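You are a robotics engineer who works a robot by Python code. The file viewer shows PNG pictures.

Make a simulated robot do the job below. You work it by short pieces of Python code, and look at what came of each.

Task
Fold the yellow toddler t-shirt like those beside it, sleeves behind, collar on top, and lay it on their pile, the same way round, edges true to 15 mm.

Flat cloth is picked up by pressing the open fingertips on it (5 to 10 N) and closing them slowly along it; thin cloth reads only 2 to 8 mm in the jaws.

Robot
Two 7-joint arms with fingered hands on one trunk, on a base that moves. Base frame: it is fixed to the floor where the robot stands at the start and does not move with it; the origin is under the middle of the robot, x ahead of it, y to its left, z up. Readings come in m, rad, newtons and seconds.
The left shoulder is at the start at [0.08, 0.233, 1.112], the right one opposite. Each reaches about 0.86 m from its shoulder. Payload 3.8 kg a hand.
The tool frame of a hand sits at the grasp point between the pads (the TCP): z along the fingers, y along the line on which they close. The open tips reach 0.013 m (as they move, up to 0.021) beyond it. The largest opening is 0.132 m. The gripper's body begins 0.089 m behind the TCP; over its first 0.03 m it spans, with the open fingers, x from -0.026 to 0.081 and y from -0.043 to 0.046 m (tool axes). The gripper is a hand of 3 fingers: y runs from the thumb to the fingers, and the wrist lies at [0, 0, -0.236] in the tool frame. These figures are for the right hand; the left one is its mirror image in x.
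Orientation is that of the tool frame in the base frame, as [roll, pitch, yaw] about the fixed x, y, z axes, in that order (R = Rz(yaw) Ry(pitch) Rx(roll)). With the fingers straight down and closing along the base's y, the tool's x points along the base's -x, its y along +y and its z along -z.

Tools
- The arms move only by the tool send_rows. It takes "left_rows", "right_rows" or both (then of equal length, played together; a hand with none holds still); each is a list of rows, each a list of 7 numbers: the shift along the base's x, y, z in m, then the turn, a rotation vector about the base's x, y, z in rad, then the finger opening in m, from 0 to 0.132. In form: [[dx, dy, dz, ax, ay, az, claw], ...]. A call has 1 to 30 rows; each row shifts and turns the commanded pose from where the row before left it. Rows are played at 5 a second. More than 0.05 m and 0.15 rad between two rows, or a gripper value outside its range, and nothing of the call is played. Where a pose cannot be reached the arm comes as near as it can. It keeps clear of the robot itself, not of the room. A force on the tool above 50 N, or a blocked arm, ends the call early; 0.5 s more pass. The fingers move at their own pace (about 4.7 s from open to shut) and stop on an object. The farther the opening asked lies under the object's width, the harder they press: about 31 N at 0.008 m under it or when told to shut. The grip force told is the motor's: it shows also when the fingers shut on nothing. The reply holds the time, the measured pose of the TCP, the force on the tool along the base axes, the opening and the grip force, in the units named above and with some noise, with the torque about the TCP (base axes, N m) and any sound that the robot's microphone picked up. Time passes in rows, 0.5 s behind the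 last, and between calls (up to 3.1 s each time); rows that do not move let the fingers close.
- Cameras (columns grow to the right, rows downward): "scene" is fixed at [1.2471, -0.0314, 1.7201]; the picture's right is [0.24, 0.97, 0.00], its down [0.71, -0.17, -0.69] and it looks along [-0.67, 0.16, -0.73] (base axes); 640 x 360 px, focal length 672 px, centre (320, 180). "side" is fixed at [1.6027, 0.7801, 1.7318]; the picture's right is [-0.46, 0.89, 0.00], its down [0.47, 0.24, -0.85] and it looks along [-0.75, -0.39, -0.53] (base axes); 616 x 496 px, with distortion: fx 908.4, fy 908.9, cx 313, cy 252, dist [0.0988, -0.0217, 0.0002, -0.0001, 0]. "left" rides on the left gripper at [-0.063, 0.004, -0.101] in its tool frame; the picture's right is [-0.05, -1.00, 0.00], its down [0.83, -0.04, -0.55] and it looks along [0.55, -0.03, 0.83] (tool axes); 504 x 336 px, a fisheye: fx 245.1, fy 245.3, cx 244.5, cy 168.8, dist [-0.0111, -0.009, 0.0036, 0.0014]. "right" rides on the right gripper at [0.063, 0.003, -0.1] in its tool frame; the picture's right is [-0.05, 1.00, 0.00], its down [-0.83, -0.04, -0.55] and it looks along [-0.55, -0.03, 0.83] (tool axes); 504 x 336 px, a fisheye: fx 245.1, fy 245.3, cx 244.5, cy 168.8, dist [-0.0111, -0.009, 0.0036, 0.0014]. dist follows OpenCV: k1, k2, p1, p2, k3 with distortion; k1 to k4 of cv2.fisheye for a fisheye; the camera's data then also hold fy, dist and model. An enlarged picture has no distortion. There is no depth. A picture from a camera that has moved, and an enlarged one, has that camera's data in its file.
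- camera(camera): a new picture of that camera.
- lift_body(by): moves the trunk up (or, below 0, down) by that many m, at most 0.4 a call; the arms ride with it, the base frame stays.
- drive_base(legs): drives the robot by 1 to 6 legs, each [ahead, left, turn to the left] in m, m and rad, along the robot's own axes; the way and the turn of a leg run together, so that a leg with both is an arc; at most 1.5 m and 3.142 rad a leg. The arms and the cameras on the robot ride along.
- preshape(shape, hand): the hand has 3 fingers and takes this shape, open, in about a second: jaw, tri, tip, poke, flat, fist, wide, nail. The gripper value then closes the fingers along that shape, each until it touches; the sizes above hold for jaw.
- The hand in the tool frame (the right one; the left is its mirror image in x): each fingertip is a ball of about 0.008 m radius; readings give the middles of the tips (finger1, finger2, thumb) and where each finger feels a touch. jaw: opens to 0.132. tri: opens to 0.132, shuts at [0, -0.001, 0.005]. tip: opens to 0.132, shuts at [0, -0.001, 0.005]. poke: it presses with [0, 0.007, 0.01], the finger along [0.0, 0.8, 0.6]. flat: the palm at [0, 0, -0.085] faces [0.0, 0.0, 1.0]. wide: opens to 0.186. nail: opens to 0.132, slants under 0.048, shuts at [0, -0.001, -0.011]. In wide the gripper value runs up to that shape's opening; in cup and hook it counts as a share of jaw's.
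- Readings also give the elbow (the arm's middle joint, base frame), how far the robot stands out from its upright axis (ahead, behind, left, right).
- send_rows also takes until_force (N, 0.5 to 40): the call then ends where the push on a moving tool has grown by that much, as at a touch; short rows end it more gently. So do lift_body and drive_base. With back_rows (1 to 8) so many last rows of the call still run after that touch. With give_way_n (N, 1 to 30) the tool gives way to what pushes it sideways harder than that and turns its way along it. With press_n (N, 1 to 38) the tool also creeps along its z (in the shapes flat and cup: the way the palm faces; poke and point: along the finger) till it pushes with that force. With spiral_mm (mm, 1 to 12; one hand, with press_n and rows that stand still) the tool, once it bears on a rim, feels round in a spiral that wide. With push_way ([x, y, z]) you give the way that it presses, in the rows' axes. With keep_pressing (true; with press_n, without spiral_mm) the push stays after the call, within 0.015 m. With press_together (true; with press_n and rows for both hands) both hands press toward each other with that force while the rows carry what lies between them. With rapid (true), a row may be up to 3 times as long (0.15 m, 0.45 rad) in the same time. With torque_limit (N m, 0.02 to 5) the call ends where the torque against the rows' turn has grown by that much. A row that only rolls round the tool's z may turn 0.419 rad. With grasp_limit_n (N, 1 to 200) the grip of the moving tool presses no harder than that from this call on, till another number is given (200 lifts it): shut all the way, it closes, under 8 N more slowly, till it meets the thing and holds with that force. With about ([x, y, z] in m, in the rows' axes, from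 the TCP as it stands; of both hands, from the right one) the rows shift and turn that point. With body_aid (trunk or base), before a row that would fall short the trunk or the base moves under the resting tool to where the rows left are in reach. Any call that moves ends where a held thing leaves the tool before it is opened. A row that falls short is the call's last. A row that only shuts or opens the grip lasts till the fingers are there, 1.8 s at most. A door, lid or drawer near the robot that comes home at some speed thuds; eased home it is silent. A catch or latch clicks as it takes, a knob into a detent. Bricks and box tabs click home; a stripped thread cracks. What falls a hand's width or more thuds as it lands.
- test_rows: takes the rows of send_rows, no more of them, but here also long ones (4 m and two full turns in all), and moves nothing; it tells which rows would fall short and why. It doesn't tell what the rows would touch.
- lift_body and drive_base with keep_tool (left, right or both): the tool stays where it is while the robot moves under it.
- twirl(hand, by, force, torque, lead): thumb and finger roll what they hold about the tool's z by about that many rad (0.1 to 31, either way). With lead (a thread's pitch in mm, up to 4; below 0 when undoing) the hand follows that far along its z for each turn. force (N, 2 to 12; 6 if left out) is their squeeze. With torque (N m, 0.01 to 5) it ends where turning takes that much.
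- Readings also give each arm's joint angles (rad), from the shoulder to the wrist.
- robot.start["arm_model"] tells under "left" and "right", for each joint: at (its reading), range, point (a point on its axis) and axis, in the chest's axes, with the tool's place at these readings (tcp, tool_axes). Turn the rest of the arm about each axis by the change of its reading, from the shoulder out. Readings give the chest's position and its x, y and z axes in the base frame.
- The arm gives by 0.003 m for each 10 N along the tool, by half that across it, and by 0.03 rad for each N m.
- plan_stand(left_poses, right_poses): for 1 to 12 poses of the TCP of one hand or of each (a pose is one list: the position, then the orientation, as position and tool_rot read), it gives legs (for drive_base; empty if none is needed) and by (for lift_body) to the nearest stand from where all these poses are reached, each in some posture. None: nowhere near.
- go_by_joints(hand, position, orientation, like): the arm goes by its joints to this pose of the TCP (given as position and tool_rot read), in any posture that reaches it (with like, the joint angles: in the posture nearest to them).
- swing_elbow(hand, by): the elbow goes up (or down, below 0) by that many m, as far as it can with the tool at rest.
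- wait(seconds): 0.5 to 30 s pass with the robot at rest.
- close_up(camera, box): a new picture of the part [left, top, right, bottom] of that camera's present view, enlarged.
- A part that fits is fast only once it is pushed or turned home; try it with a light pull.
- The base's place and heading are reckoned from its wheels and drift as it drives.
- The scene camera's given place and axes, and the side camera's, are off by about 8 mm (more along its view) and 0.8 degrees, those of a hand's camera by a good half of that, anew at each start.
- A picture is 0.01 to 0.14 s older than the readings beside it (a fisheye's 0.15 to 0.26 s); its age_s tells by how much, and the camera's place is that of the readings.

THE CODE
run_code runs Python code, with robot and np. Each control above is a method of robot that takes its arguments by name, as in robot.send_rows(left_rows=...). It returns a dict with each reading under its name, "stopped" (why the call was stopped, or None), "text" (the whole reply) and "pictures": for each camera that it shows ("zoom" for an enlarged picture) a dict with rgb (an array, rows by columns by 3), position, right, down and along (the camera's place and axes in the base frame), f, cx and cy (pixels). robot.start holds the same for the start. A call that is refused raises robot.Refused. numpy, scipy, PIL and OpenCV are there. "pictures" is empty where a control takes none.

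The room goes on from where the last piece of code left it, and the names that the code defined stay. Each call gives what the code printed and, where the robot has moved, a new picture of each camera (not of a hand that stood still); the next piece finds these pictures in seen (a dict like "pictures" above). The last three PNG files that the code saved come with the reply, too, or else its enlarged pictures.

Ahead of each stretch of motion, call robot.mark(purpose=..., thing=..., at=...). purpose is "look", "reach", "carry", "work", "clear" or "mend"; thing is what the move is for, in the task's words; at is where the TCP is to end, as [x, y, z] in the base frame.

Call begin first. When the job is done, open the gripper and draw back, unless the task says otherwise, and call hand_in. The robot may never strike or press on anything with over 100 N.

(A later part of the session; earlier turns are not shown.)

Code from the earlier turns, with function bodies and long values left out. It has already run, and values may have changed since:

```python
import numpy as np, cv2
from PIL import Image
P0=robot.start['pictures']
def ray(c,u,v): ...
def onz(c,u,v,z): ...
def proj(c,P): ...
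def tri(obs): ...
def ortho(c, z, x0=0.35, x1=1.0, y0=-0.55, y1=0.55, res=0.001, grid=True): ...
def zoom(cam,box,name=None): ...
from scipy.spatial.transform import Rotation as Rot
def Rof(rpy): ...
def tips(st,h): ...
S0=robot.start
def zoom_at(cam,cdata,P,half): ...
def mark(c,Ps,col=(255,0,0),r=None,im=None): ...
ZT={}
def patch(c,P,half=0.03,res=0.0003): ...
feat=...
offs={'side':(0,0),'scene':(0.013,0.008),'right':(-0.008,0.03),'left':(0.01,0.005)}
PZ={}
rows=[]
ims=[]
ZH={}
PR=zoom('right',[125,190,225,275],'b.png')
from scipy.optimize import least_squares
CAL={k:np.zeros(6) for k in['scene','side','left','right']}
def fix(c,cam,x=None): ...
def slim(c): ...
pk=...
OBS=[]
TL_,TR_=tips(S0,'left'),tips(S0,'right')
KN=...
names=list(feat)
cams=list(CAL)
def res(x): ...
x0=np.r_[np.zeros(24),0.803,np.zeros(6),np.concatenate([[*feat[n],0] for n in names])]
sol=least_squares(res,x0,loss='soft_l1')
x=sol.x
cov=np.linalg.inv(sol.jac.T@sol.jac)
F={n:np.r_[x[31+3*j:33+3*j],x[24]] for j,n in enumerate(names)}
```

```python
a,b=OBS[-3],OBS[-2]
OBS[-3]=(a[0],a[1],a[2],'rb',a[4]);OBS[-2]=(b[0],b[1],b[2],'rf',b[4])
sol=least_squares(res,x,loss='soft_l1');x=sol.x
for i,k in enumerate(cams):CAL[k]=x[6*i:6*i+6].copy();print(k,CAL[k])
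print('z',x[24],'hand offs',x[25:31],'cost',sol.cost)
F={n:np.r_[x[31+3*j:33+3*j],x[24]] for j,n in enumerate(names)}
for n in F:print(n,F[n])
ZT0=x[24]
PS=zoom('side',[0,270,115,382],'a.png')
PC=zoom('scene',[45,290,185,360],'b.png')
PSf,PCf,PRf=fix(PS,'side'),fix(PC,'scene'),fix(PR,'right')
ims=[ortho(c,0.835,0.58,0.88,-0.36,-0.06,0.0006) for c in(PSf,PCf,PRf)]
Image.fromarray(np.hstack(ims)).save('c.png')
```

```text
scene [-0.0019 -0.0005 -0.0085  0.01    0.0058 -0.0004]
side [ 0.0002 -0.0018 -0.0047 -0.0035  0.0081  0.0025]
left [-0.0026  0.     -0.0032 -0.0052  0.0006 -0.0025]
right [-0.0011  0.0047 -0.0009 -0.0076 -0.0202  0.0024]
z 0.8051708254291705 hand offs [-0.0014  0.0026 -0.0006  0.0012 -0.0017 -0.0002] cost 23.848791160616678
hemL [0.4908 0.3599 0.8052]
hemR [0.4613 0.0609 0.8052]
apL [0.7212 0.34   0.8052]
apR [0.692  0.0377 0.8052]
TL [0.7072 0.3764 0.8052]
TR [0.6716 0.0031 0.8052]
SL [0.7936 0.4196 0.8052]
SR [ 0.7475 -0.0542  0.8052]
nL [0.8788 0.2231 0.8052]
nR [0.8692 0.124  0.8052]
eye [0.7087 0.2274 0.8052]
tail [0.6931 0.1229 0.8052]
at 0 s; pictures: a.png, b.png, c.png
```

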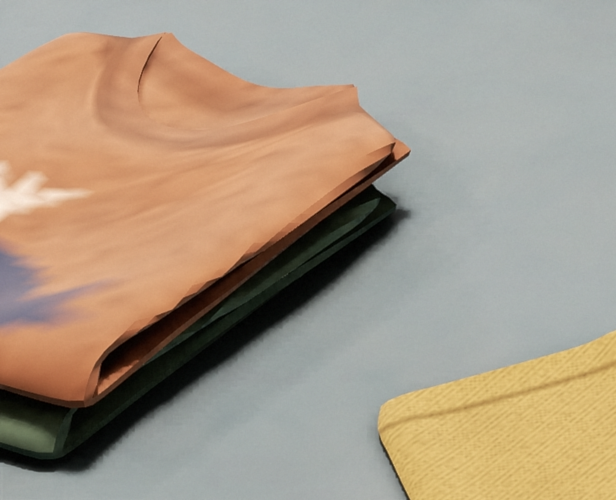

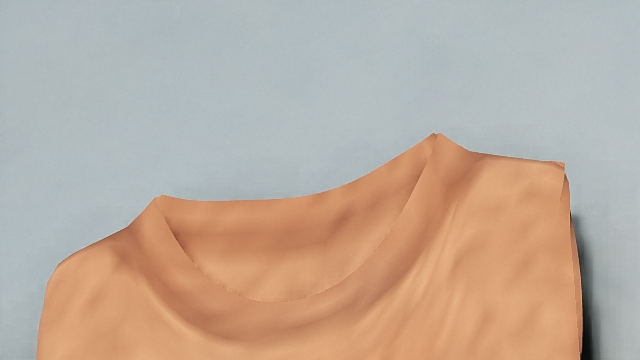

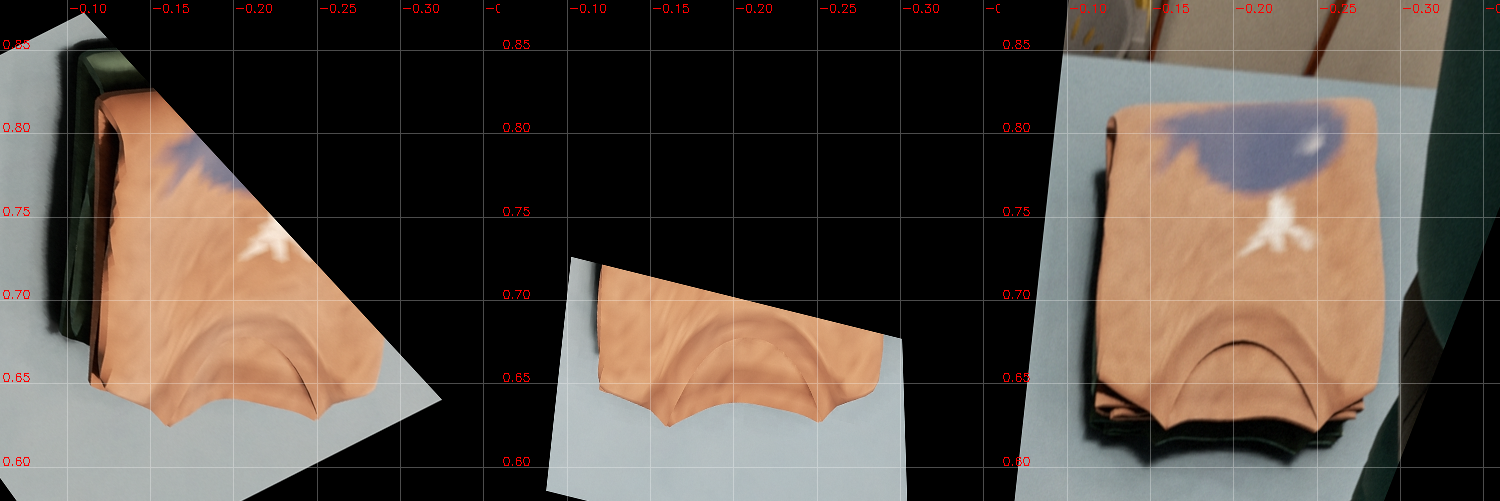

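```python
C0={k:fix(P0[k],k) for k in P0}
print('legs',onz(C0['right'],186,57,0),onz(C0['right'],336,62,0))
print('feet',onz(C0['left'],290,120,0.02),onz(C0['left'],328,122,0.02))
print('belly cam',tri([(C0['scene'],212,53),(C0['side'],293,135)]))
print('knees',tri([(C0['scene'],167,160),(C0['side'],284,255)]),tri([(C0['scene'],245,150),(C0['side'],356,275)]))
Image.fromarray(ortho(C0['side'],0.802)).save('a.png')
Image.fromarray(ortho(C0['right'],0.802)).save('b.png')
zoom('side',[220,60,460,330],'c.png')
dn=[np.pi,0,np.pi]
print(robot.plan_stand(left_poses=[[0.79,0.39,0.81]+dn,[0.77,0.1,0.81]+dn],right_poses=[[0.5,0.33,0.81]+dn,[0.48,0.05,0.81]+dn]))
```

```text
legs [ 0.4413 -0.3104  0.    ] [0.4958 0.416  0.    ]
feet [0.1094 0.1067 0.02  ] [ 0.1151 -0.0953  0.02  ]
belly cam (array([0.1839, 0.027 , 0.9824]), [0.0009, 0.0009])
knees (array([-0.0104, -0.1068,  0.5535]), [0.0048, 0.0048]) (array([0.005 , 0.0887, 0.5614]), [0.0073, 0.0073])
{'stopped': None, 'text': 'legs: [[0.225, 0.15, 0.0], [0.0, 0.0, -0.262]]\nby: 0.0', 'legs': [[0.225, 0.15, 0.0], [0.0, 0.0, -0.262]], 'by': 0.0, 'pictures': {}}
at 0 s; pictures: scene, side, a.png, b.png, c.png
```

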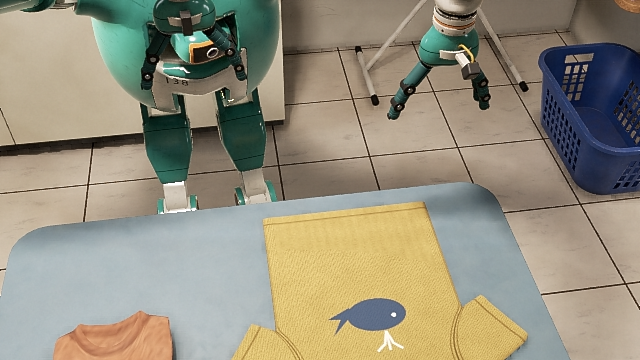

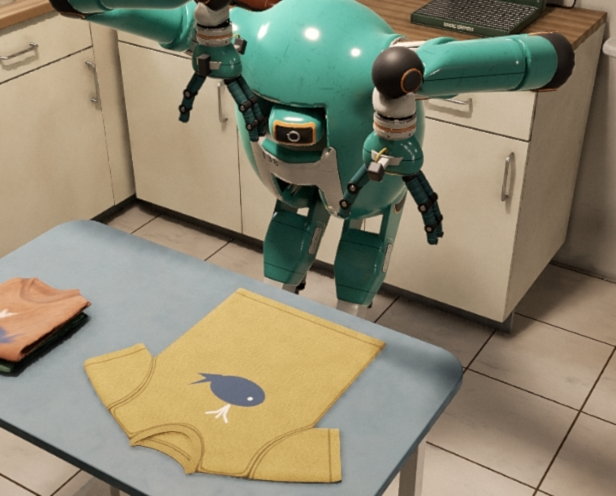

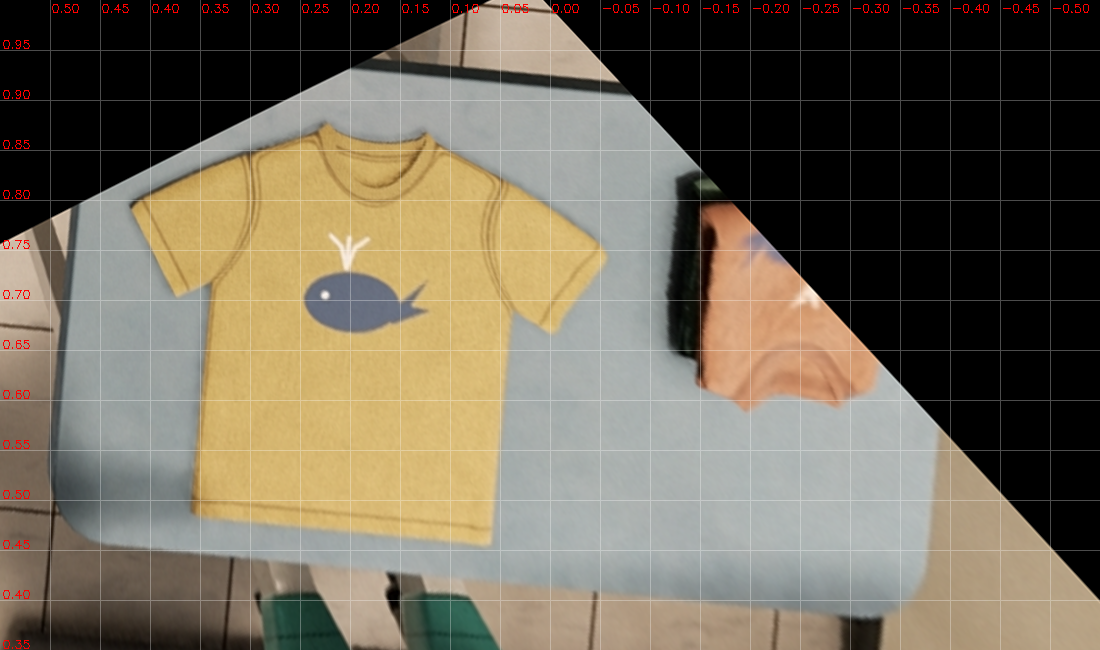

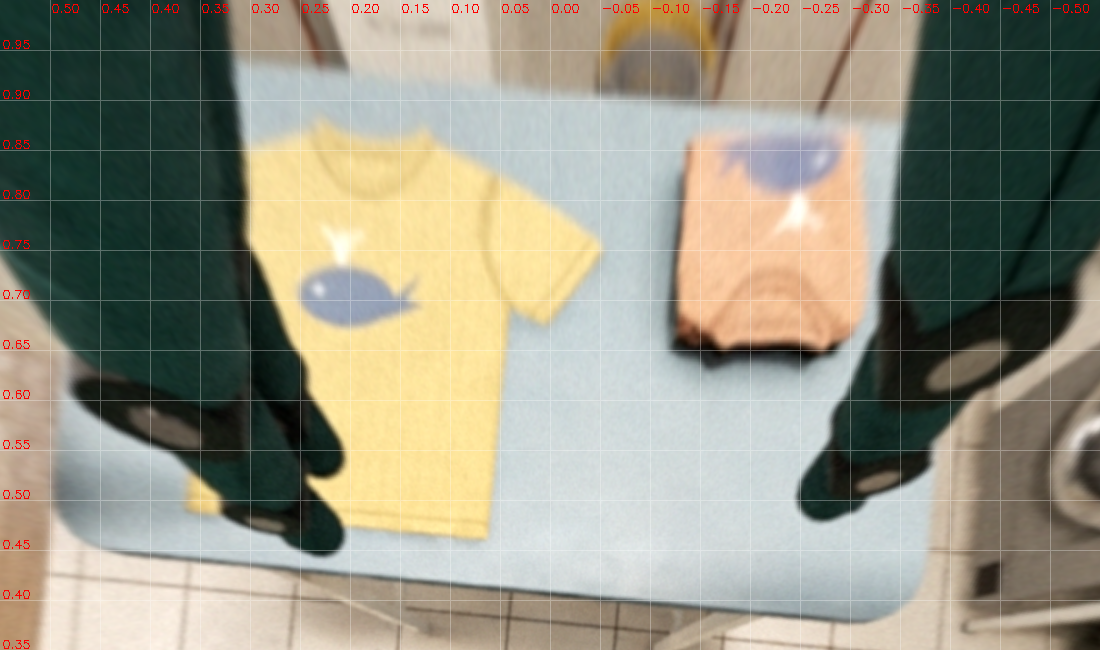

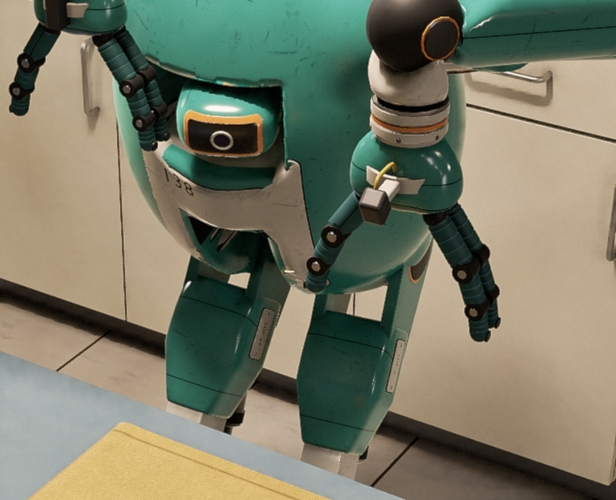

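```python
AM=robot.start['arm_model']
def fk(h,q):
    m=AM[h];R=np.eye(3);t=np.zeros(3);pts=[];ax=[]
    for i in range(7):
        a=np.array(m['axis'][i]);p=np.array(m['point'][i])
        pts.append(R@p+t);ax.append(R@a)
        Ri=Rot.from_rotvec(a/np.linalg.norm(a)*(q[i]-m['at'][i])).as_matrix()
        t=t+R@(p-Ri@p);R=R@Ri
    T=np.array(m['tool_axes']).T
    return R@np.array(m['tcp'])+t,R@T,np.array(pts),np.array(ax)
CH_p=np.array(S0['chest position']);CH_R=np.array(S0['chest axes']).T
def Rz(a):return Rot.from_euler('z',a).as_matrix()
def chest(b):return np.array([b[0],b[1],0])+Rz(b[2])@CH_p,Rz(b[2])@CH_R
for h in['left','right']:
    p,R,pts,_=fk(h,S0[h+'_joint angles']);print(CH_p+CH_R@p,S0[h+'_position'],np.abs(CH_R@R-Rof(S0[h+'_tool_rot'])).max());print(CH_p+pts@CH_R.T)
def ik(h,p,R,b,q0,it=60):
    cp,cR=chest(b);p=cR.T@(p-cp);R=cR.T@R;q=np.array(q0,float);rg=np.array(AM[h]['range']);mid=rg.mean(1);hw=(rg[:,1]-rg[:,0])/2
    for _ in range(it):
        pp,RR,pts,ax=fk(h,q)
        e=np.r_[p-pp,0.3*Rot.from_matrix(R@RR.T).as_rotvec()]
        J=np.vstack([np.cross(ax,pp-pts).T,0.3*ax.T])
        Ji=J.T@np.linalg.inv(J@J.T+1e-4*np.eye(6))
        z=-0.05*((q-mid)/hw)**5
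        dq=Ji@e+(np.eye(7)-Ji@J)@z
        dq*=min(1,0.3/np.abs(dq).max())
        q=np.clip(q+dq,rg[:,0]+0.02,rg[:,1]-0.02)
        if np.linalg.norm(e)<3e-4 and _>4:break
    pp,RR,pts,ax=fk(h,q)
    return q,np.linalg.norm(e),cp+pts@cR.T,np.min(np.minimum(q-rg[:,0],rg[:,1]-q))
DOWN=np.diag([-1.,1,-1])
d2r=np.pi/180
def ori(yaw=0,fwd=0,side=0):
    # degrees: yaw about z of the down pose; fwd: fingers lean to the yawed +x; side: fingers lean to the yawed +y
    return Rz(yaw*d2r)@Rot.from_euler('x',side*d2r).as_matrix()@Rot.from_euler('y',-fwd*d2r).as_matrix()@DOWN
def segd(a,b,c,d):
    s=np.linspace(0,1,12)[:,None];A=a+(b-a)*s;B=c+(d-c)*s
    return np.linalg.norm(A[:,None]-B[None],axis=2).min()
KEY=[((0.76,0.385,0.818),ori(26),(0.51,0.33,0.818),ori(-5)),
((0.77,0.43,1.05),ori(5,25),(0.51,0.42,1.0),ori(-5,5)),
((0.77,0.45,1.27),ori(-5,45),(0.51,0.47,1.19),ori(-5,20)),
((0.755,0.25,1.10),ori(-5,35,-10),(0.495,0.27,1.02),ori(-5,10)),
((0.735,0.06,0.95),ori(-5,32,-20),(0.475,0.08,0.87),ori(-5,0)),
((0.745,0.22,0.818),ori(26),(0.48,0.15,0.818),ori(-5)),
((0.745,0.09,0.82),ori(-37,0,15),(0.49,0.24,0.82),ori(-5,0,25)),
]
def evalstand(b,KEY,verbose=False):
    ql=S0['left_joint angles'];qr=S0['right_joint angles'];out=[]
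    cp,cR=chest(b);c1=np.array([b[0],b[1],0])+Rz(b[2])@np.array([0.0,0,1.0]);c2=c1+[0,0,0.12]
    for pl,Rl,pr,Rr in KEY:
        ql,el,Pl,ml=ik('left',np.array(pl),Rl,b,ql);qr,er,Pr,mr=ik('right',np.array(pr),Rr,b,qr)
        L=[(Pl[1],Pl[3]),(Pl[3],Pl[5]),(Pl[5],np.array(pl))];Rr_=[(Pr[1],Pr[3]),(Pr[3],Pr[5]),(Pr[5],np.array(pr))]
        aa=min(segd(*s,*t) for s in L for t in Rr_)
        bb=min(segd(*s,c1,c2) for s in L[1:]+Rr_[1:])
        out.append([el,er,ml,mr,aa,bb,np.linalg.norm(Pl[5]-Pl[1]),np.linalg.norm(Pr[5]-Pr[1])])
        if verbose:print(np.array(out[-1]),ql.round(2),qr.round(2))
    o=np.array(out);return np.r_[o[:,:2].max(0),o[:,2:6].min(0),o[:,6:].max(0)]
for hd in[-10,-20,-30,-40]:
  for bx in[0.12,0.17]:
    for by in[0.25,0.33,0.41]:
        print(hd,bx,by,evalstand((bx,by,hd*d2r),KEY).round(3))
```

```text
[0.4931 0.3517 1.0374] [0.4933, 0.3518, 1.0376] 0.0006591005807637697
[[0.0529 0.174  1.0888]
 [0.0803 0.233  1.1119]
 [0.1186 0.3157 1.1443]
 [0.2339 0.4946 1.2248]
 [0.3264 0.4655 1.2475]
 [0.4927 0.353  1.2737]
 [0.4928 0.3528 1.2188]]
[ 0.3673 -0.0154  1.0726] [0.3674, -0.0157, 1.0723] 0.001444186707921256
[[ 0.0529 -0.1738  1.0888]
 [ 0.0797 -0.2325  1.1132]
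 [ 0.1613 -0.2646  1.154 ]
 [ 0.3586 -0.3118  1.2572]
 [ 0.3792 -0.2178  1.2836]
 [ 0.368  -0.0174  1.309 ]
 [ 0.3678 -0.0169  1.254 ]]
-10 0.12 0.25 [0.013 0.    0.02  0.058 0.072 0.27  0.621 0.616]
-10 0.12 0.33 [0.064 0.    0.101 0.198 0.1   0.335 0.623 0.558]
-10 0.12 0.41 [0.113 0.    0.131 0.204 0.119 0.322 0.623 0.506]
-10 0.17 0.25 [0.    0.    0.328 0.06  0.125 0.291 0.599 0.595]
-10 0.17 0.33 [0.035 0.    0.044 0.062 0.106 0.308 0.622 0.535]
-10 0.17 0.41 [0.092 0.    0.02  0.097 0.123 0.297 0.621 0.481]
-20 0.12 0.25 [0.    0.073 0.357 0.028 0.125 0.237 0.592 0.621]
-20 0.12 0.33 [0.027 0.    0.103 0.137 0.103 0.318 0.623 0.581]
-20 0.12 0.41 [0.082 0.    0.02  0.232 0.115 0.345 0.621 0.532]
-20 0.17 0.25 [0.    0.012 0.262 0.02  0.129 0.242 0.557 0.614]
-20 0.17 0.33 [0.    0.    0.281 0.124 0.15  0.308 0.617 0.556]
-20 0.17 0.41 [0.055 0.    0.02  0.22  0.125 0.328 0.621 0.503]
-30 0.12 0.25 [0.    0.129 0.193 0.045 0.122 0.234 0.549 0.621]
-30 0.12 0.33 [0.    0.    0.208 0.04  0.141 0.273 0.606 0.602]
-30 0.12 0.41 [0.043 0.    0.02  0.195 0.114 0.342 0.621 0.555]
-30 0.17 0.25 [0.    0.091 0.093 0.02  0.094 0.222 0.514 0.622]
-30 0.17 0.33 [0.    0.    0.106 0.057 0.126 0.296 0.574 0.573]
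-30 0.17 0.41 [0.015 0.    0.157 0.186 0.156 0.328 0.619 0.524]
-40 0.12 0.25 [0.    0.956 0.094 0.02  0.092 0.219 0.507 0.621]
-40 0.12 0.33 [0.    0.032 0.041 0.02  0.115 0.224 0.563 0.618]
-40 0.12 0.41 [0.002 0.    0.069 0.126 0.127 0.307 0.623 0.575]
-40 0.17 0.25 [0.    0.17  0.024 0.02  0.069 0.223 0.471 0.62 ]
-40 0.17 0.33 [0.034 0.003 0.02  0.02  0.089 0.26  0.532 0.588]
-40 0.17 0.41 [0.023 0.    0.02  0.139 0.134 0.315 0.596 0.541]
at 0 s; pictures: none, as the robot has not moved
```

```python
KEY=[((0.76,0.385,0.818),ori(26),(0.51,0.33,0.818),ori(-5)),
((0.77,0.42,1.05),ori(5,25,-5),(0.51,0.41,1.0),ori(-5,10,20)),
((0.775,0.45,1.27),ori(-5,45,-10),(0.515,0.47,1.19),ori(-5,20,40)),
((0.755,0.25,1.10),ori(-5,35,-15),(0.495,0.27,1.02),ori(-5,10,20)),
((0.74,0.06,0.96),ori(-5,32,-25),(0.478,0.085,0.88),ori(-5,0,0)),
((0.745,0.22,0.818),ori(26),(0.48,0.15,0.818),ori(-5)),
((0.76,0.36,0.818),ori(26),(0.51,0.30,0.818),ori(-5)),
((0.745,0.09,0.82),ori(-37,0,0),(0.49,0.22,0.82),ori(-5,0,25)),
]
for hd in[-15,-22]:
  for bx in[0.17,0.21]:
    for by in[0.27,0.31,0.35]:
        print(hd,bx,by,evalstand((bx,by,hd*d2r),KEY).round(3))
evalstand((0.19,0.31,-18*d2r),KEY,True)
def pose(p,R):return [float(v) for v in p]+[float(v) for v in Rot.from_matrix(R).as_euler('xyz')]
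print(robot.plan_stand(left_poses=[pose(k[0],k[1]) for k in KEY],right_poses=[pose(k[2],k[3]) for k in KEY])['text'])
```

```text
-15 0.17 0.27 [0.    0.    0.357 0.174 0.163 0.301 0.584 0.459]
-15 0.17 0.31 [0.    0.    0.333 0.154 0.163 0.308 0.611 0.433]
-15 0.17 0.35 [0.018 0.    0.02  0.154 0.161 0.307 0.621 0.41 ]
-15 0.21 0.27 [0.    0.    0.331 0.034 0.144 0.262 0.555 0.439]
-15 0.21 0.31 [0.    0.004 0.303 0.02  0.161 0.27  0.583 0.413]
-15 0.21 0.35 [0.    0.004 0.28  0.02  0.161 0.267 0.613 0.388]
-22 0.17 0.27 [0.    0.    0.342 0.284 0.142 0.301 0.554 0.475]
-22 0.17 0.31 [0.    0.    0.336 0.265 0.158 0.308 0.581 0.45 ]
-22 0.17 0.35 [0.    0.    0.308 0.265 0.163 0.307 0.61  0.428]
-22 0.21 0.27 [0.    0.    0.271 0.139 0.117 0.262 0.525 0.454]
-22 0.21 0.31 [0.    0.    0.285 0.119 0.135 0.27  0.554 0.428]
-22 0.21 0.35 [0.    0.    0.276 0.119 0.156 0.267 0.584 0.404]
[0.     0.     0.7528 0.6456 0.2401 0.3206 0.4409 0.4168] [ 1.99  1.25 -1.76  1.76 -1.42  1.18  0.09] [ 2.12  0.29 -1.55  1.87  1.59 -1.3   0.21]
[0.     0.     0.4576 0.5537 0.2    0.2892 0.3716 0.3951] [ 2.39  1.57 -1.6   2.06 -1.54  1.45 -0.16] [ 2.33  0.38 -1.21  1.96  1.63 -1.26  0.38]
[0.     0.     0.3178 0.4364 0.1616 0.328  0.4203 0.4298] [ 2.65  1.64 -1.35  1.85 -1.53  1.62 -0.49] [ 2.53  0.42 -0.95  1.81  1.61 -1.24  0.5 ]
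[0.     0.     0.5225 0.2302 0.2162 0.291  0.3875 0.3126] [ 2.41  1.23 -1.47  1.99 -1.66  1.34  0.08] [ 2.15  0.8  -1.03  2.28  1.74 -1.37  0.26]
[0.     0.     0.7645 0.1286 0.1628 0.3655 0.453  0.285 ] [ 2.2   0.7  -1.56  1.7  -2.    1.1   0.45] [ 1.83  1.13 -1.25  2.38  1.64 -1.52 -0.13]
[0.     0.     0.7117 0.1952 0.274  0.3312 0.4998 0.3032] [ 1.98  0.8  -1.61  1.47 -1.43  1.3   0.27] [ 1.8   0.86 -1.39  2.32  1.44 -1.47  0.06]
[0.     0.     0.7549 0.5084 0.2528 0.3202 0.4484 0.3985] [ 1.92  1.19 -1.63  1.73 -1.46  1.25  0.13] [ 1.92  0.37 -1.4   1.95  1.47 -1.5   0.19]
[0.0001 0.     0.6101 0.1895 0.2343 0.3346 0.5843 0.3016] [ 2.01  0.36 -1.53  0.9  -1.42  1.4  -0.95] [ 1.62  0.92 -1.29  2.32  1.37 -1.11 -0.05]
legs: [[0.15, 0.225, 0.0], [0.0, 0.0, -0.262]]
by: 0.0
at 0 s; pictures: scene, side
```

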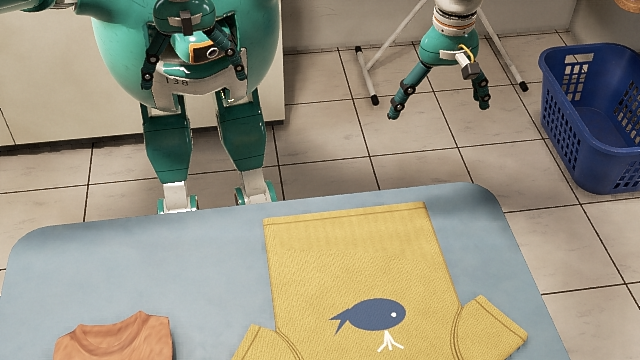

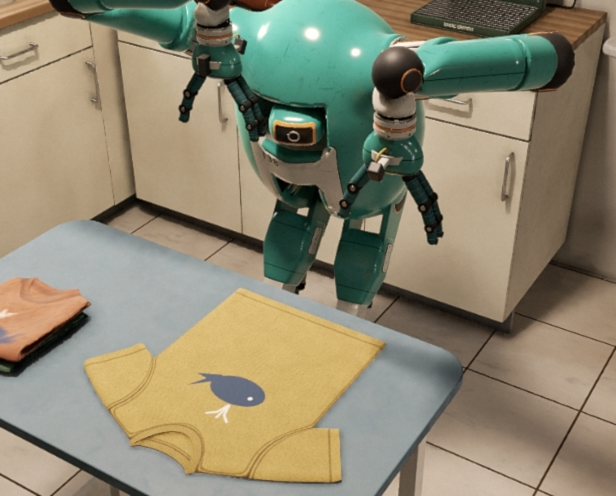

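```python
print([onz(C0['scene'],*p,0).round(2) for p in[(375,104),(525,90),(590,195)]])
ST=S0
def leg_to(st,tx,ty,th):
    x,y,h=st['robot x, y, heading'];d=Rz(-h)[:2,:2]@np.array([tx-x,ty-y]);t=th-h
    V=np.eye(2) if abs(t)<1e-4 else np.array([[np.sin(t),-(1-np.cos(t))],[1-np.cos(t),np.sin(t)]])/t
    a=np.linalg.solve(V,d);return [float(a[0]),float(a[1]),float(t)]
leg=leg_to(ST,0.165,0.30,-20*d2r);print(leg)
robot.mark(purpose='reach',thing='yellow t-shirt',at=[0.75,0.46,1.04])
ST=robot.drive_base(legs=[leg]);print(ST['text'])
```

```text
[array([-0.72,  0.7 ,  0.  ]), array([-0.66,  1.32,  0.  ]), array([-0.07,  1.28,  0.  ])]
[0.10979595753565476, 0.326506227349418, -0.3470658503988659]
time: 3.5
left_position: [0.7461, 0.4538, 1.0378]
left_tool_rot: [-3.136, 0.002, 2.782]
left_wrist_force: [0.0, 0.0, 0.1]
left_ft_torque: [0.01, 0.0, 0.0]
left_grip_width: 0.1319
left_gripper_force: 0.0
left_shape: jaw
left_fingertips: [[-0.012, 0.0742, 0.005], [0.0123, 0.0735, 0.0047], [-0.0002, -0.0753, 0.0036]]
left_joint angles: [2.288, 1.569, -1.576, 1.676, -1.206, 1.696, -0.983]
left_elbow: [0.5519, 0.6769, 1.225]
right_position: [0.501, 0.1523, 1.0726]
right_tool_rot: [3.133, -0.004, 2.792]
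right_wrist_force: [0.2, 0.2, -0.2]
right_ft_torque: [-0.03, 0.03, -0.02]
right_grip_width: 0.1319
right_gripper_force: 0.1
right_shape: jaw
right_fingertips: [[0.0113, 0.0738, 0.0055], [-0.0129, 0.0742, 0.0055], [-0.0001, -0.075, 0.0039]]
right_joint angles: [2.36, 0.862, -1.203, 1.899, 2.087, -1.688, 0.052]
right_elbow: [0.3911, -0.1229, 1.2571]
trunk travel left (down, up): [-0.396, 0.085]
robot x, y, heading: [0.16, 0.2974, -0.351]
stands out: [0.58, 0.28, 0.57, 0.37]
chest position: [0.1944, 0.2818, 1.0969]
chest axes: [[0.8556, -0.3145, -0.4111], [0.3452, 0.9385, 0.0003], [0.3857, -0.1422, 0.9116]]
at 4 s; pictures: scene, right, left, side
```

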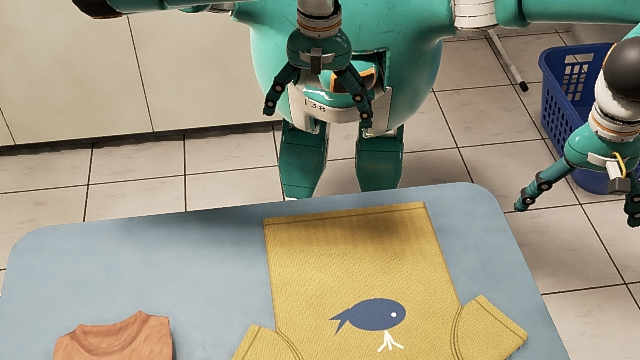

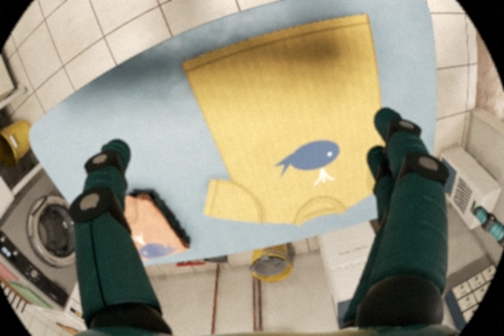

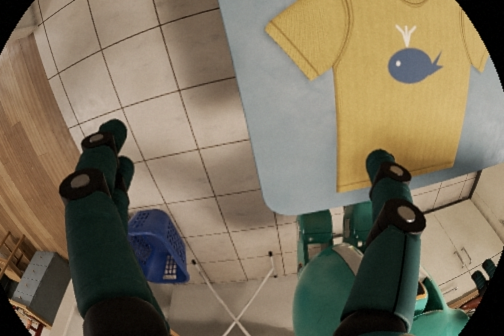

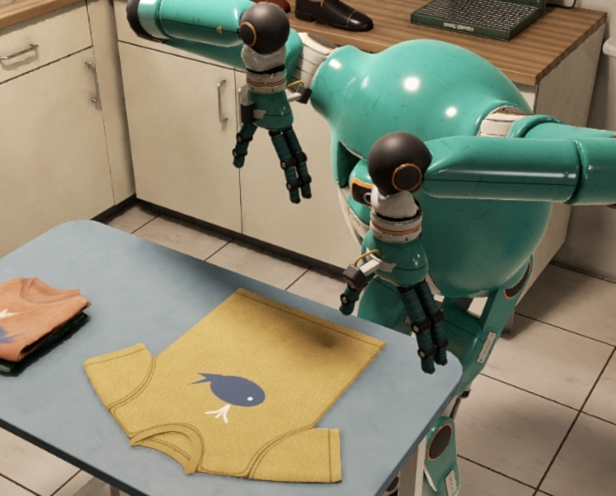

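```python
P1={k:seen[k] for k in seen};S1=ST
def patches(P,feats,cams_,name,tag):
    rows=[]
    for cam in cams_:
        row=[]
        for n,p in feats.items():
            p=np.array(p);cf=fix(P[cam],cam)
            uv=proj(cf,p);H,W=P[cam]['rgb'].shape[:2]
            im=np.zeros((200,200,3),np.uint8)
            if 0<uv[0]<W and 0<uv[1]<H:
                z=zoom_at(cam,cf,p,52 if cam in('scene','side') else 42)
                im=patch(fix(z,cam),p);PZ[tag,cam,n]=(slim(z),slim(fix(z,cam)),p)
            cv2.putText(im,cam+' '+n,(2,12),0,0.45,(255,0,0),1)
            row.append(im)
        while len(row)%6:row.append(np.zeros((200,200,3),np.uint8))
        for i in range(0,len(row),6):rows.append(np.hstack(row[i:i+6]))
    Image.fromarray(np.vstack(rows)).save(name)
patches(P1,F,['left','right'],'a.png',1)
ims=[]
for cam,h in[('scene','left'),('scene','right'),('side','left'),('side','right')]:
    T=tips(S1,h);z=zoom_at(cam,fix(P1[cam],cam),T.mean(0)+[0,0,0.01],80 if cam=='scene' else 70);ZT[cam,h,1]=z
    ims.append(cv2.copyMakeBorder(mark(fix(z,cam),T,r=0.008),0,500-z['rgb'].shape[0],0,640-z['rgb'].shape[1],0))
Image.fromarray(np.vstack([np.hstack(ims[:2]),np.hstack(ims[2:])])).save('b.png')
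```

```text
at 4 s; pictures: a.png, b.png
```

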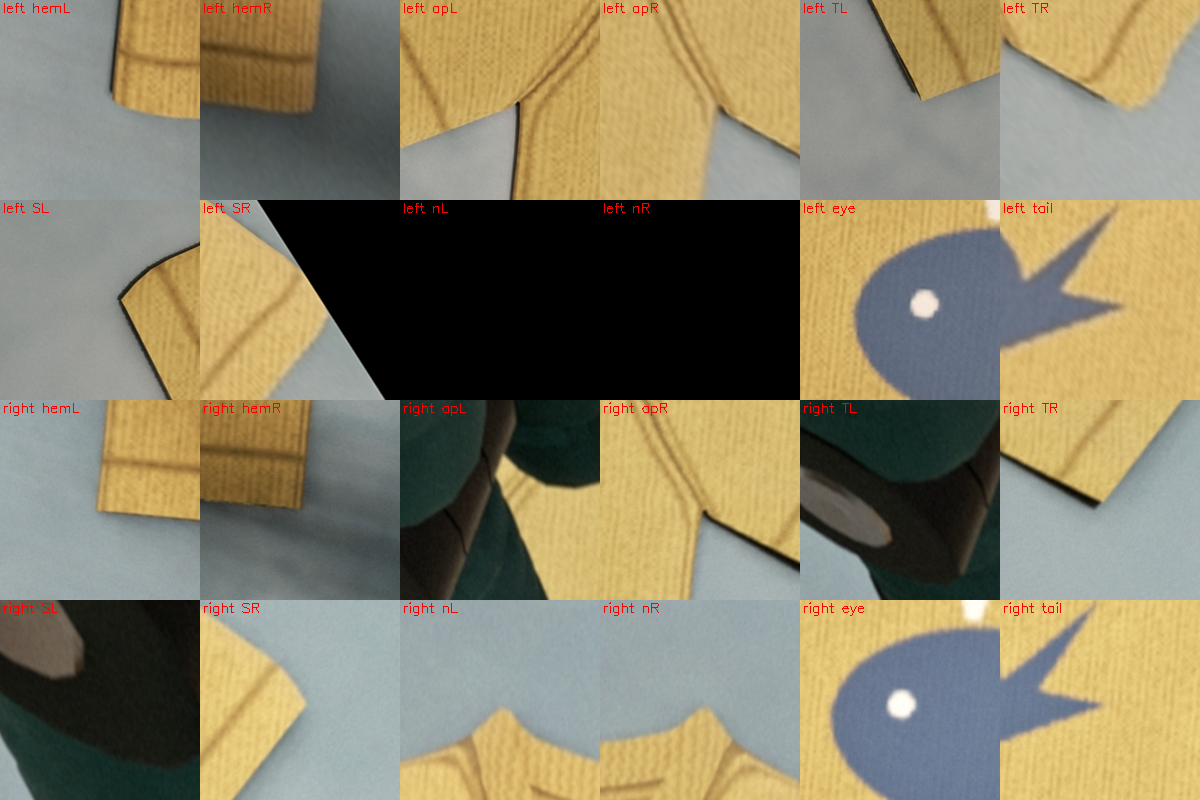

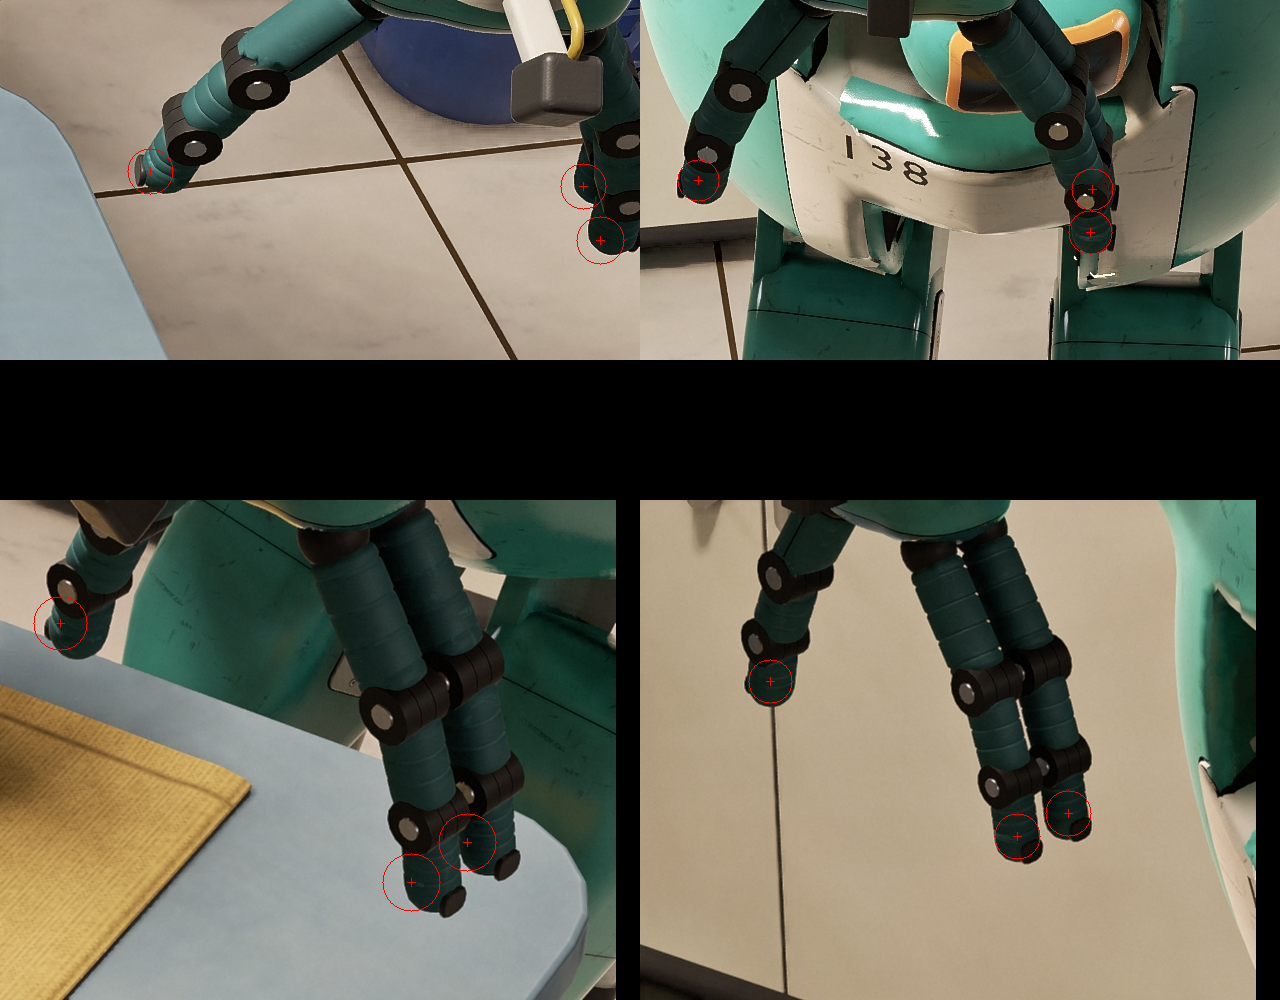

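```python
pk1={'left':{'hemL':(113,96),'hemR':(113,108),'apL':(120,103),'apR':(118,105),'TL':(122,100),'SL':(123,100),'eye':(124,104),'tail':(125,106)},
'right':{'hemL':(97,110),'hemR':(101,108),'apR':(104,110),'TR':(101,103),'SR':(106,104),'nL':(104,108),'nR':(105,107),'eye':(101,104),'tail':(103,105)}}
OBS1=[]
for cam in pk1:
    for n,(a,b) in pk1[cam].items():
        z,zf,P=PZ[1,cam,n];Q=P+np.array([0.03-b*0.0003,0.03-a*0.0003,0])
        OBS1.append((cam,z,proj(zf,Q),n,0.0005 if n in('eye','tail') else 0.001))
TL1,TR1=tips(S1,'left'),tips(S1,'right')
KN1={'lf':(TL1[0],'left'),'lb':(TL1[1],'left'),'lt':(TL1[2],'left'),'rf':(TR1[1],'right'),'rb':(TR1[0],'right'),'rt':(TR1[2],'right')}
for cam,h,n,uv in[('scene','left','lt',(168,171)),('scene','left','lf',(613,231)),('scene','right','rt',(63,183)),('scene','right','rf',(451,233)),
  ('side','left','lt',(78,132)),('side','left','lf',(433,385)),('side','left','lb',(488,350)),('side','right','rt',(132,184)),('side','right','rf',(378,338)),('side','right','rb',(428,316))]:
    OBS1.append((cam,slim(ZT[cam,h,1]),np.array(uv,float),n,0.001))
def res2(y):
    x=y[:-3];dr=y[-3:];r=[res(x),dr/np.array([0.005,0.005,0.008])]
    C={k:x[6*i:6*i+6] for i,k in enumerate(cams)}
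    Rh=Rz(-0.349);ho={'left':Rh@x[25:28],'right':Rh@x[28:31]}
    pts={n:np.r_[x[31+3*j:33+3*j],x[24]+x[33+3*j]] for j,n in enumerate(names)}
    b=np.array([0.16,0.297,0]);Rd=Rz(dr[2]);T=lambda p:b+Rd@(p-b)+[dr[0],dr[1],0]
    for cam,c,uv,n,s in OBS1:
        d=fix(c,cam,C[cam])
        if cam in ho:
            d['position']=T(d['position']+ho[cam])
            for k in('right','down','along'):d[k]=Rd@d[k]
        P=pts[n] if n in pts else T(KN1[n][0]+ho[KN1[n][1]])
        dep=(P-d['position'])@d['along']
        r.append((proj(d,P)-uv)*dep/d['f']/s)
    return np.concatenate(r)
sol=least_squares(res2,np.r_[x,0,0,0],loss='soft_l1');x=sol.x[:-3]
for i,k in enumerate(cams):CAL[k]=x[6*i:6*i+6].copy();print(k,CAL[k])
print('z',x[24],'hand offs',x[25:31],'drift',sol.x[-3:],'cost',sol.cost,np.abs(sol.fun).max())
F={n:np.r_[x[31+3*j:33+3*j],x[24]] for j,n in enumerate(names)}
for n in F:print(n,F[n])

from scipy.interpolate import CubicSpline,PchipInterpolator
from scipy.spatial.transform import RotationSpline,Slerp
def cur(h,st=None):
    st=st or ST;return np.array(st[h+'_position']),Rof(st[h+'_tool_rot'])
def path(h,way,n,ease=True,start=None):
    """way: list of (pos,R,grip) or (pos,R,grip,s) ; smooth path from the present pose, n rows"""
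    p0,R0=start or cur(h)
    Ps=[p0]+[np.array(w[0],float) for w in way];Rs=[R0]+[w[1] for w in way];G=[way[0][2]]+[w[2] for w in way]
    s=np.r_[0,[w[3] for w in way]] if len(way[0])>3 else np.linspace(0,1,len(Ps))
    t=np.arange(n+1)/n
    if ease is True:t=0.35*t+0.65*(3*t*t-2*t**3)
    P=(CubicSpline(s,Ps,bc_type='natural') if len(Ps)>2 else PchipInterpolator(s,Ps))(t)
    rv=np.array([Rot.from_matrix(R@R0.T).as_rotvec() for R in Rs])
    RR=Rot.from_rotvec(PchipInterpolator(s,rv)(t))*Rot.from_matrix(R0)
    g=np.interp(t,s,G)
    rows=[[*(P[i+1]-P[i]),*(RR[i+1]*RR[i].inv()).as_rotvec(),float(np.clip(g[i+1],0,0.132))] for i in range(n)]
    a=np.array(rows);assert np.linalg.norm(a[:,:3],axis=1).max()<0.05 and np.linalg.norm(a[:,3:6],axis=1).max()<0.15,(np.linalg.norm(a[:,:3],axis=1).max(),np.linalg.norm(a[:,3:6],axis=1).max())
    return a.tolist()
def show(st,keys=('position','tool_rot','wrist_force','grip_width','gripper_force','fingertips','joint angles')):
    print('t',st['time'],'stopped',st['stopped'])
    for h in('left','right'):print(h,*[f"{k}={st.get(h+'_'+k)}" for k in keys])
    for k in st:
        if k not in S0 :print(k,st[k])
def go(**kw):
    global ST
    ST=robot.send_rows(**kw);show(ST);return ST
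eu=np.array([np.sin(5.5*d2r),np.cos(5.5*d2r),0]);ev=np.array([np.cos(5.5*d2r),-np.sin(5.5*d2r),0]);ez=np.array([0,0,1.])
cuff=(F['SL']-F['TL']);cuff/=np.linalg.norm(cuff);sax=np.array([-cuff[1],cuff[0],0]);print(np.arctan2(cuff[1],cuff[0])/d2r)
gL=F['SL']-0.031*sax-0.017*cuff;gR=F['hemL']-0.028*eu+0.023*ev;print(gL,gR)
L=path('left',[(gL+[0,-0.005,0.065],ori(26),0.036)],16);R=path('right',[(gR+[0,0,0.065],ori(-5.5),0.032)],16)
print(robot.test_rows(left_rows=L,right_rows=R)['text'])
```

```text
scene [-0.0022  0.0017 -0.0127  0.0116  0.0066  0.0003]
side [-0.0011 -0.0013 -0.0109 -0.0036  0.0094  0.0028]
left [-0.0031 -0.0004 -0.0033 -0.0082  0.0026 -0.0042]
right [-0.001   0.0044 -0.0005 -0.0098 -0.0204  0.0032]
z 0.8043254671019865 hand offs [-0.001   0.0041 -0.0003  0.0001 -0.0016 -0.0002] drift [0.0015 0.0015 0.0031] cost 32.639744117467586 4.120688293080245
hemL [0.4908 0.3615 0.8043]
hemR [0.4613 0.0613 0.8043]
apL [0.7221 0.3411 0.8043]
apR [0.6929 0.0376 0.8043]
TL [0.7085 0.3775 0.8043]
TR [0.6727 0.0036 0.8043]
SL [0.795  0.4208 0.8043]
SR [ 0.7489 -0.0545  0.8043]
nL [0.8808 0.2237 0.8043]
nR [0.8711 0.1241 0.8043]
eye [0.7099 0.2281 0.8043]
tail [0.6942 0.1231 0.8043]
26.615176893105865
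[0.7937 0.3855 0.8043] [0.511  0.3314 0.8043]
every row is in reach
left fingertips at the last pose, as now bent (base frame): [[0.772, 0.453, 0.864], [0.751, 0.442, 0.864], [0.827, 0.313, 0.865]]
right fingertips at the last pose, as now bent (base frame): [[0.506, 0.406, 0.864], [0.53, 0.404, 0.864], [0.504, 0.257, 0.865]]
at 4 s; pictures: scene, side
```

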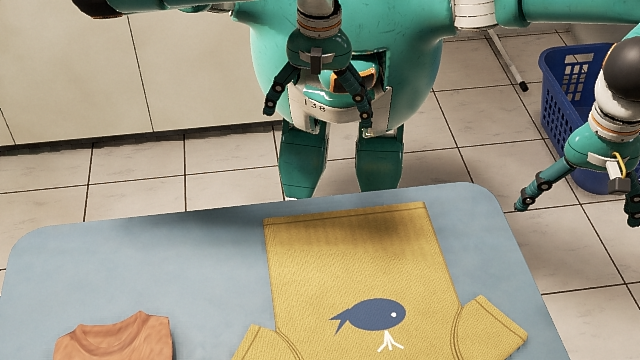

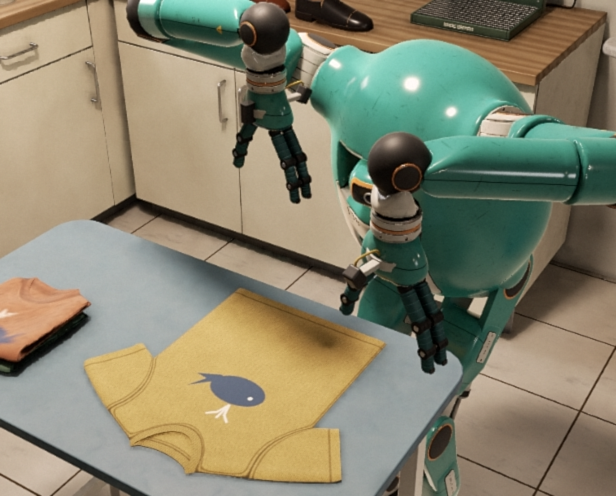

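```python
offL=np.array([0.002,0.007,0]);offR=np.array([0.001,0.0,0])  # true minus told
L=path('left',[(gL-offL+[0,0,0.045],ori(26),0.036)],18);R=path('right',[(gR-offR+[0,0,0.045],ori(-5.5),0.032)],18)
robot.mark(purpose='reach',thing='yellow t-shirt: left sleeve and left hem corner',at=[float(v) for v in gL+[0,0,0.013]])
go(left_rows=L,right_rows=R)
```

```text
t 7.7 stopped None
left position=[0.7922, 0.3795, 0.8486] tool_rot=[-3.14, 0.001, -2.686] wrist_force=[-0.4, 0.0, 0.1] grip_width=0.0345 gripper_force=0.0 fingertips=[[-0.0126, 0.0254, 0.0043], [0.0114, 0.0254, 0.0047], [0.0001, -0.0267, 0.0038]] joint angles=[2.004, 1.269, -1.726, 1.552, -1.335, 1.264, -0.11]
right position=[0.5102, 0.3313, 0.8494] tool_rot=[3.14, -0.003, 3.049] wrist_force=[-0.2, 0.0, -0.2] grip_width=0.0302 gripper_force=0.0 fingertips=[[0.0125, 0.0246, 0.0062], [-0.0121, 0.024, 0.0056], [-0.0004, -0.0248, 0.0044]] joint angles=[2.157, 0.227, -1.475, 1.702, 1.67, -1.367, 0.086]
left joints allow a turn about the tool's z of [2.793, -3.142]
right joints allow a turn about the tool's z of [2.967, -2.967]
at 8 s; pictures: scene, right, left, side
```

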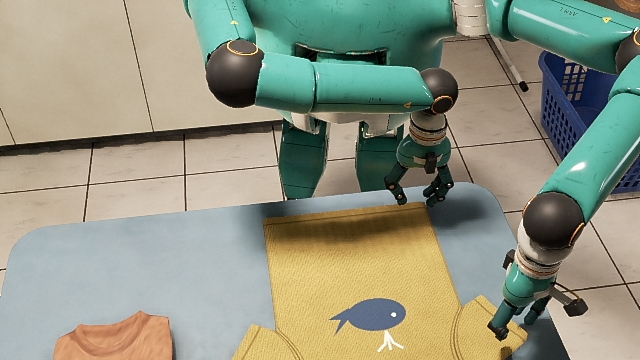

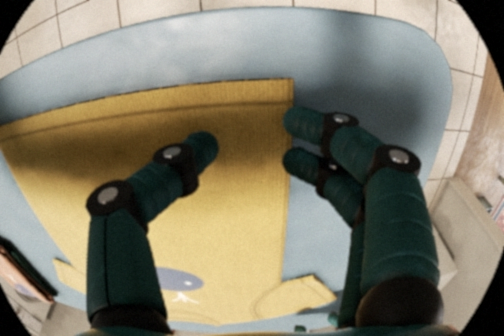

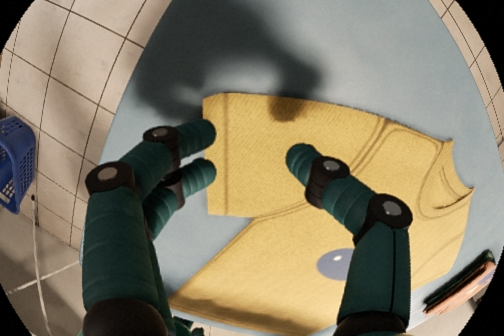

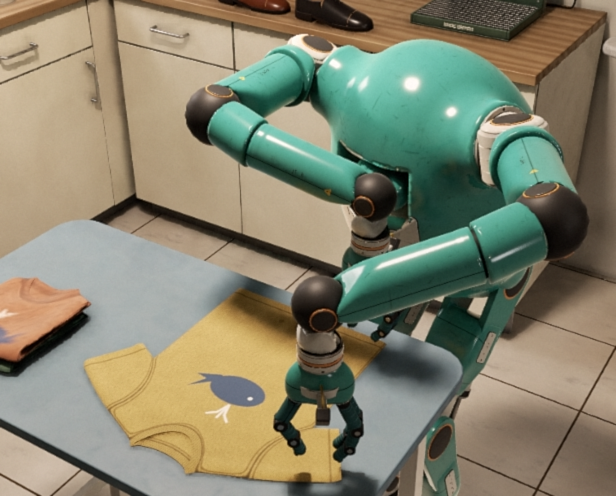

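```python
def landing(h,z,half=0.07,res=0.0003,extra=()):
    c=fix(seen[h],h);T=tips(ST,h);p=np.array(ST[h+'_position']);p[2]=z
    zc=fix(zoom_at(h,c,p,120),h)
    im=ortho(zc,z,p[0]-half,p[0]+half,p[1]-half,p[1]+half,res,True)
    for t in T:
        cv2.circle(im,(int((p[1]+half-t[1])/res),int((p[0]+half-t[0])/res)),int(0.008/res),(255,0,0),1)
    for t in extra:
        cv2.drawMarker(im,(int((p[1]+half-t[1])/res),int((p[0]+half-t[0])/res)),(0,0,255),cv2.MARKER_CROSS,12,1)
    return im[:460,:460]
Image.fromarray(np.hstack([landing('left',0.804,extra=F.values()),landing('right',0.804,extra=F.values())])).save('a.png')
z=zoom_at('side',fix(seen['side'],'side'),np.array(ST['left_position']),70);Image.fromarray(mark(fix(z,'side'),tips(ST,'left'),r=0.008)).save('b.png')
```

```text
at 8 s; pictures: a.png, b.png
```

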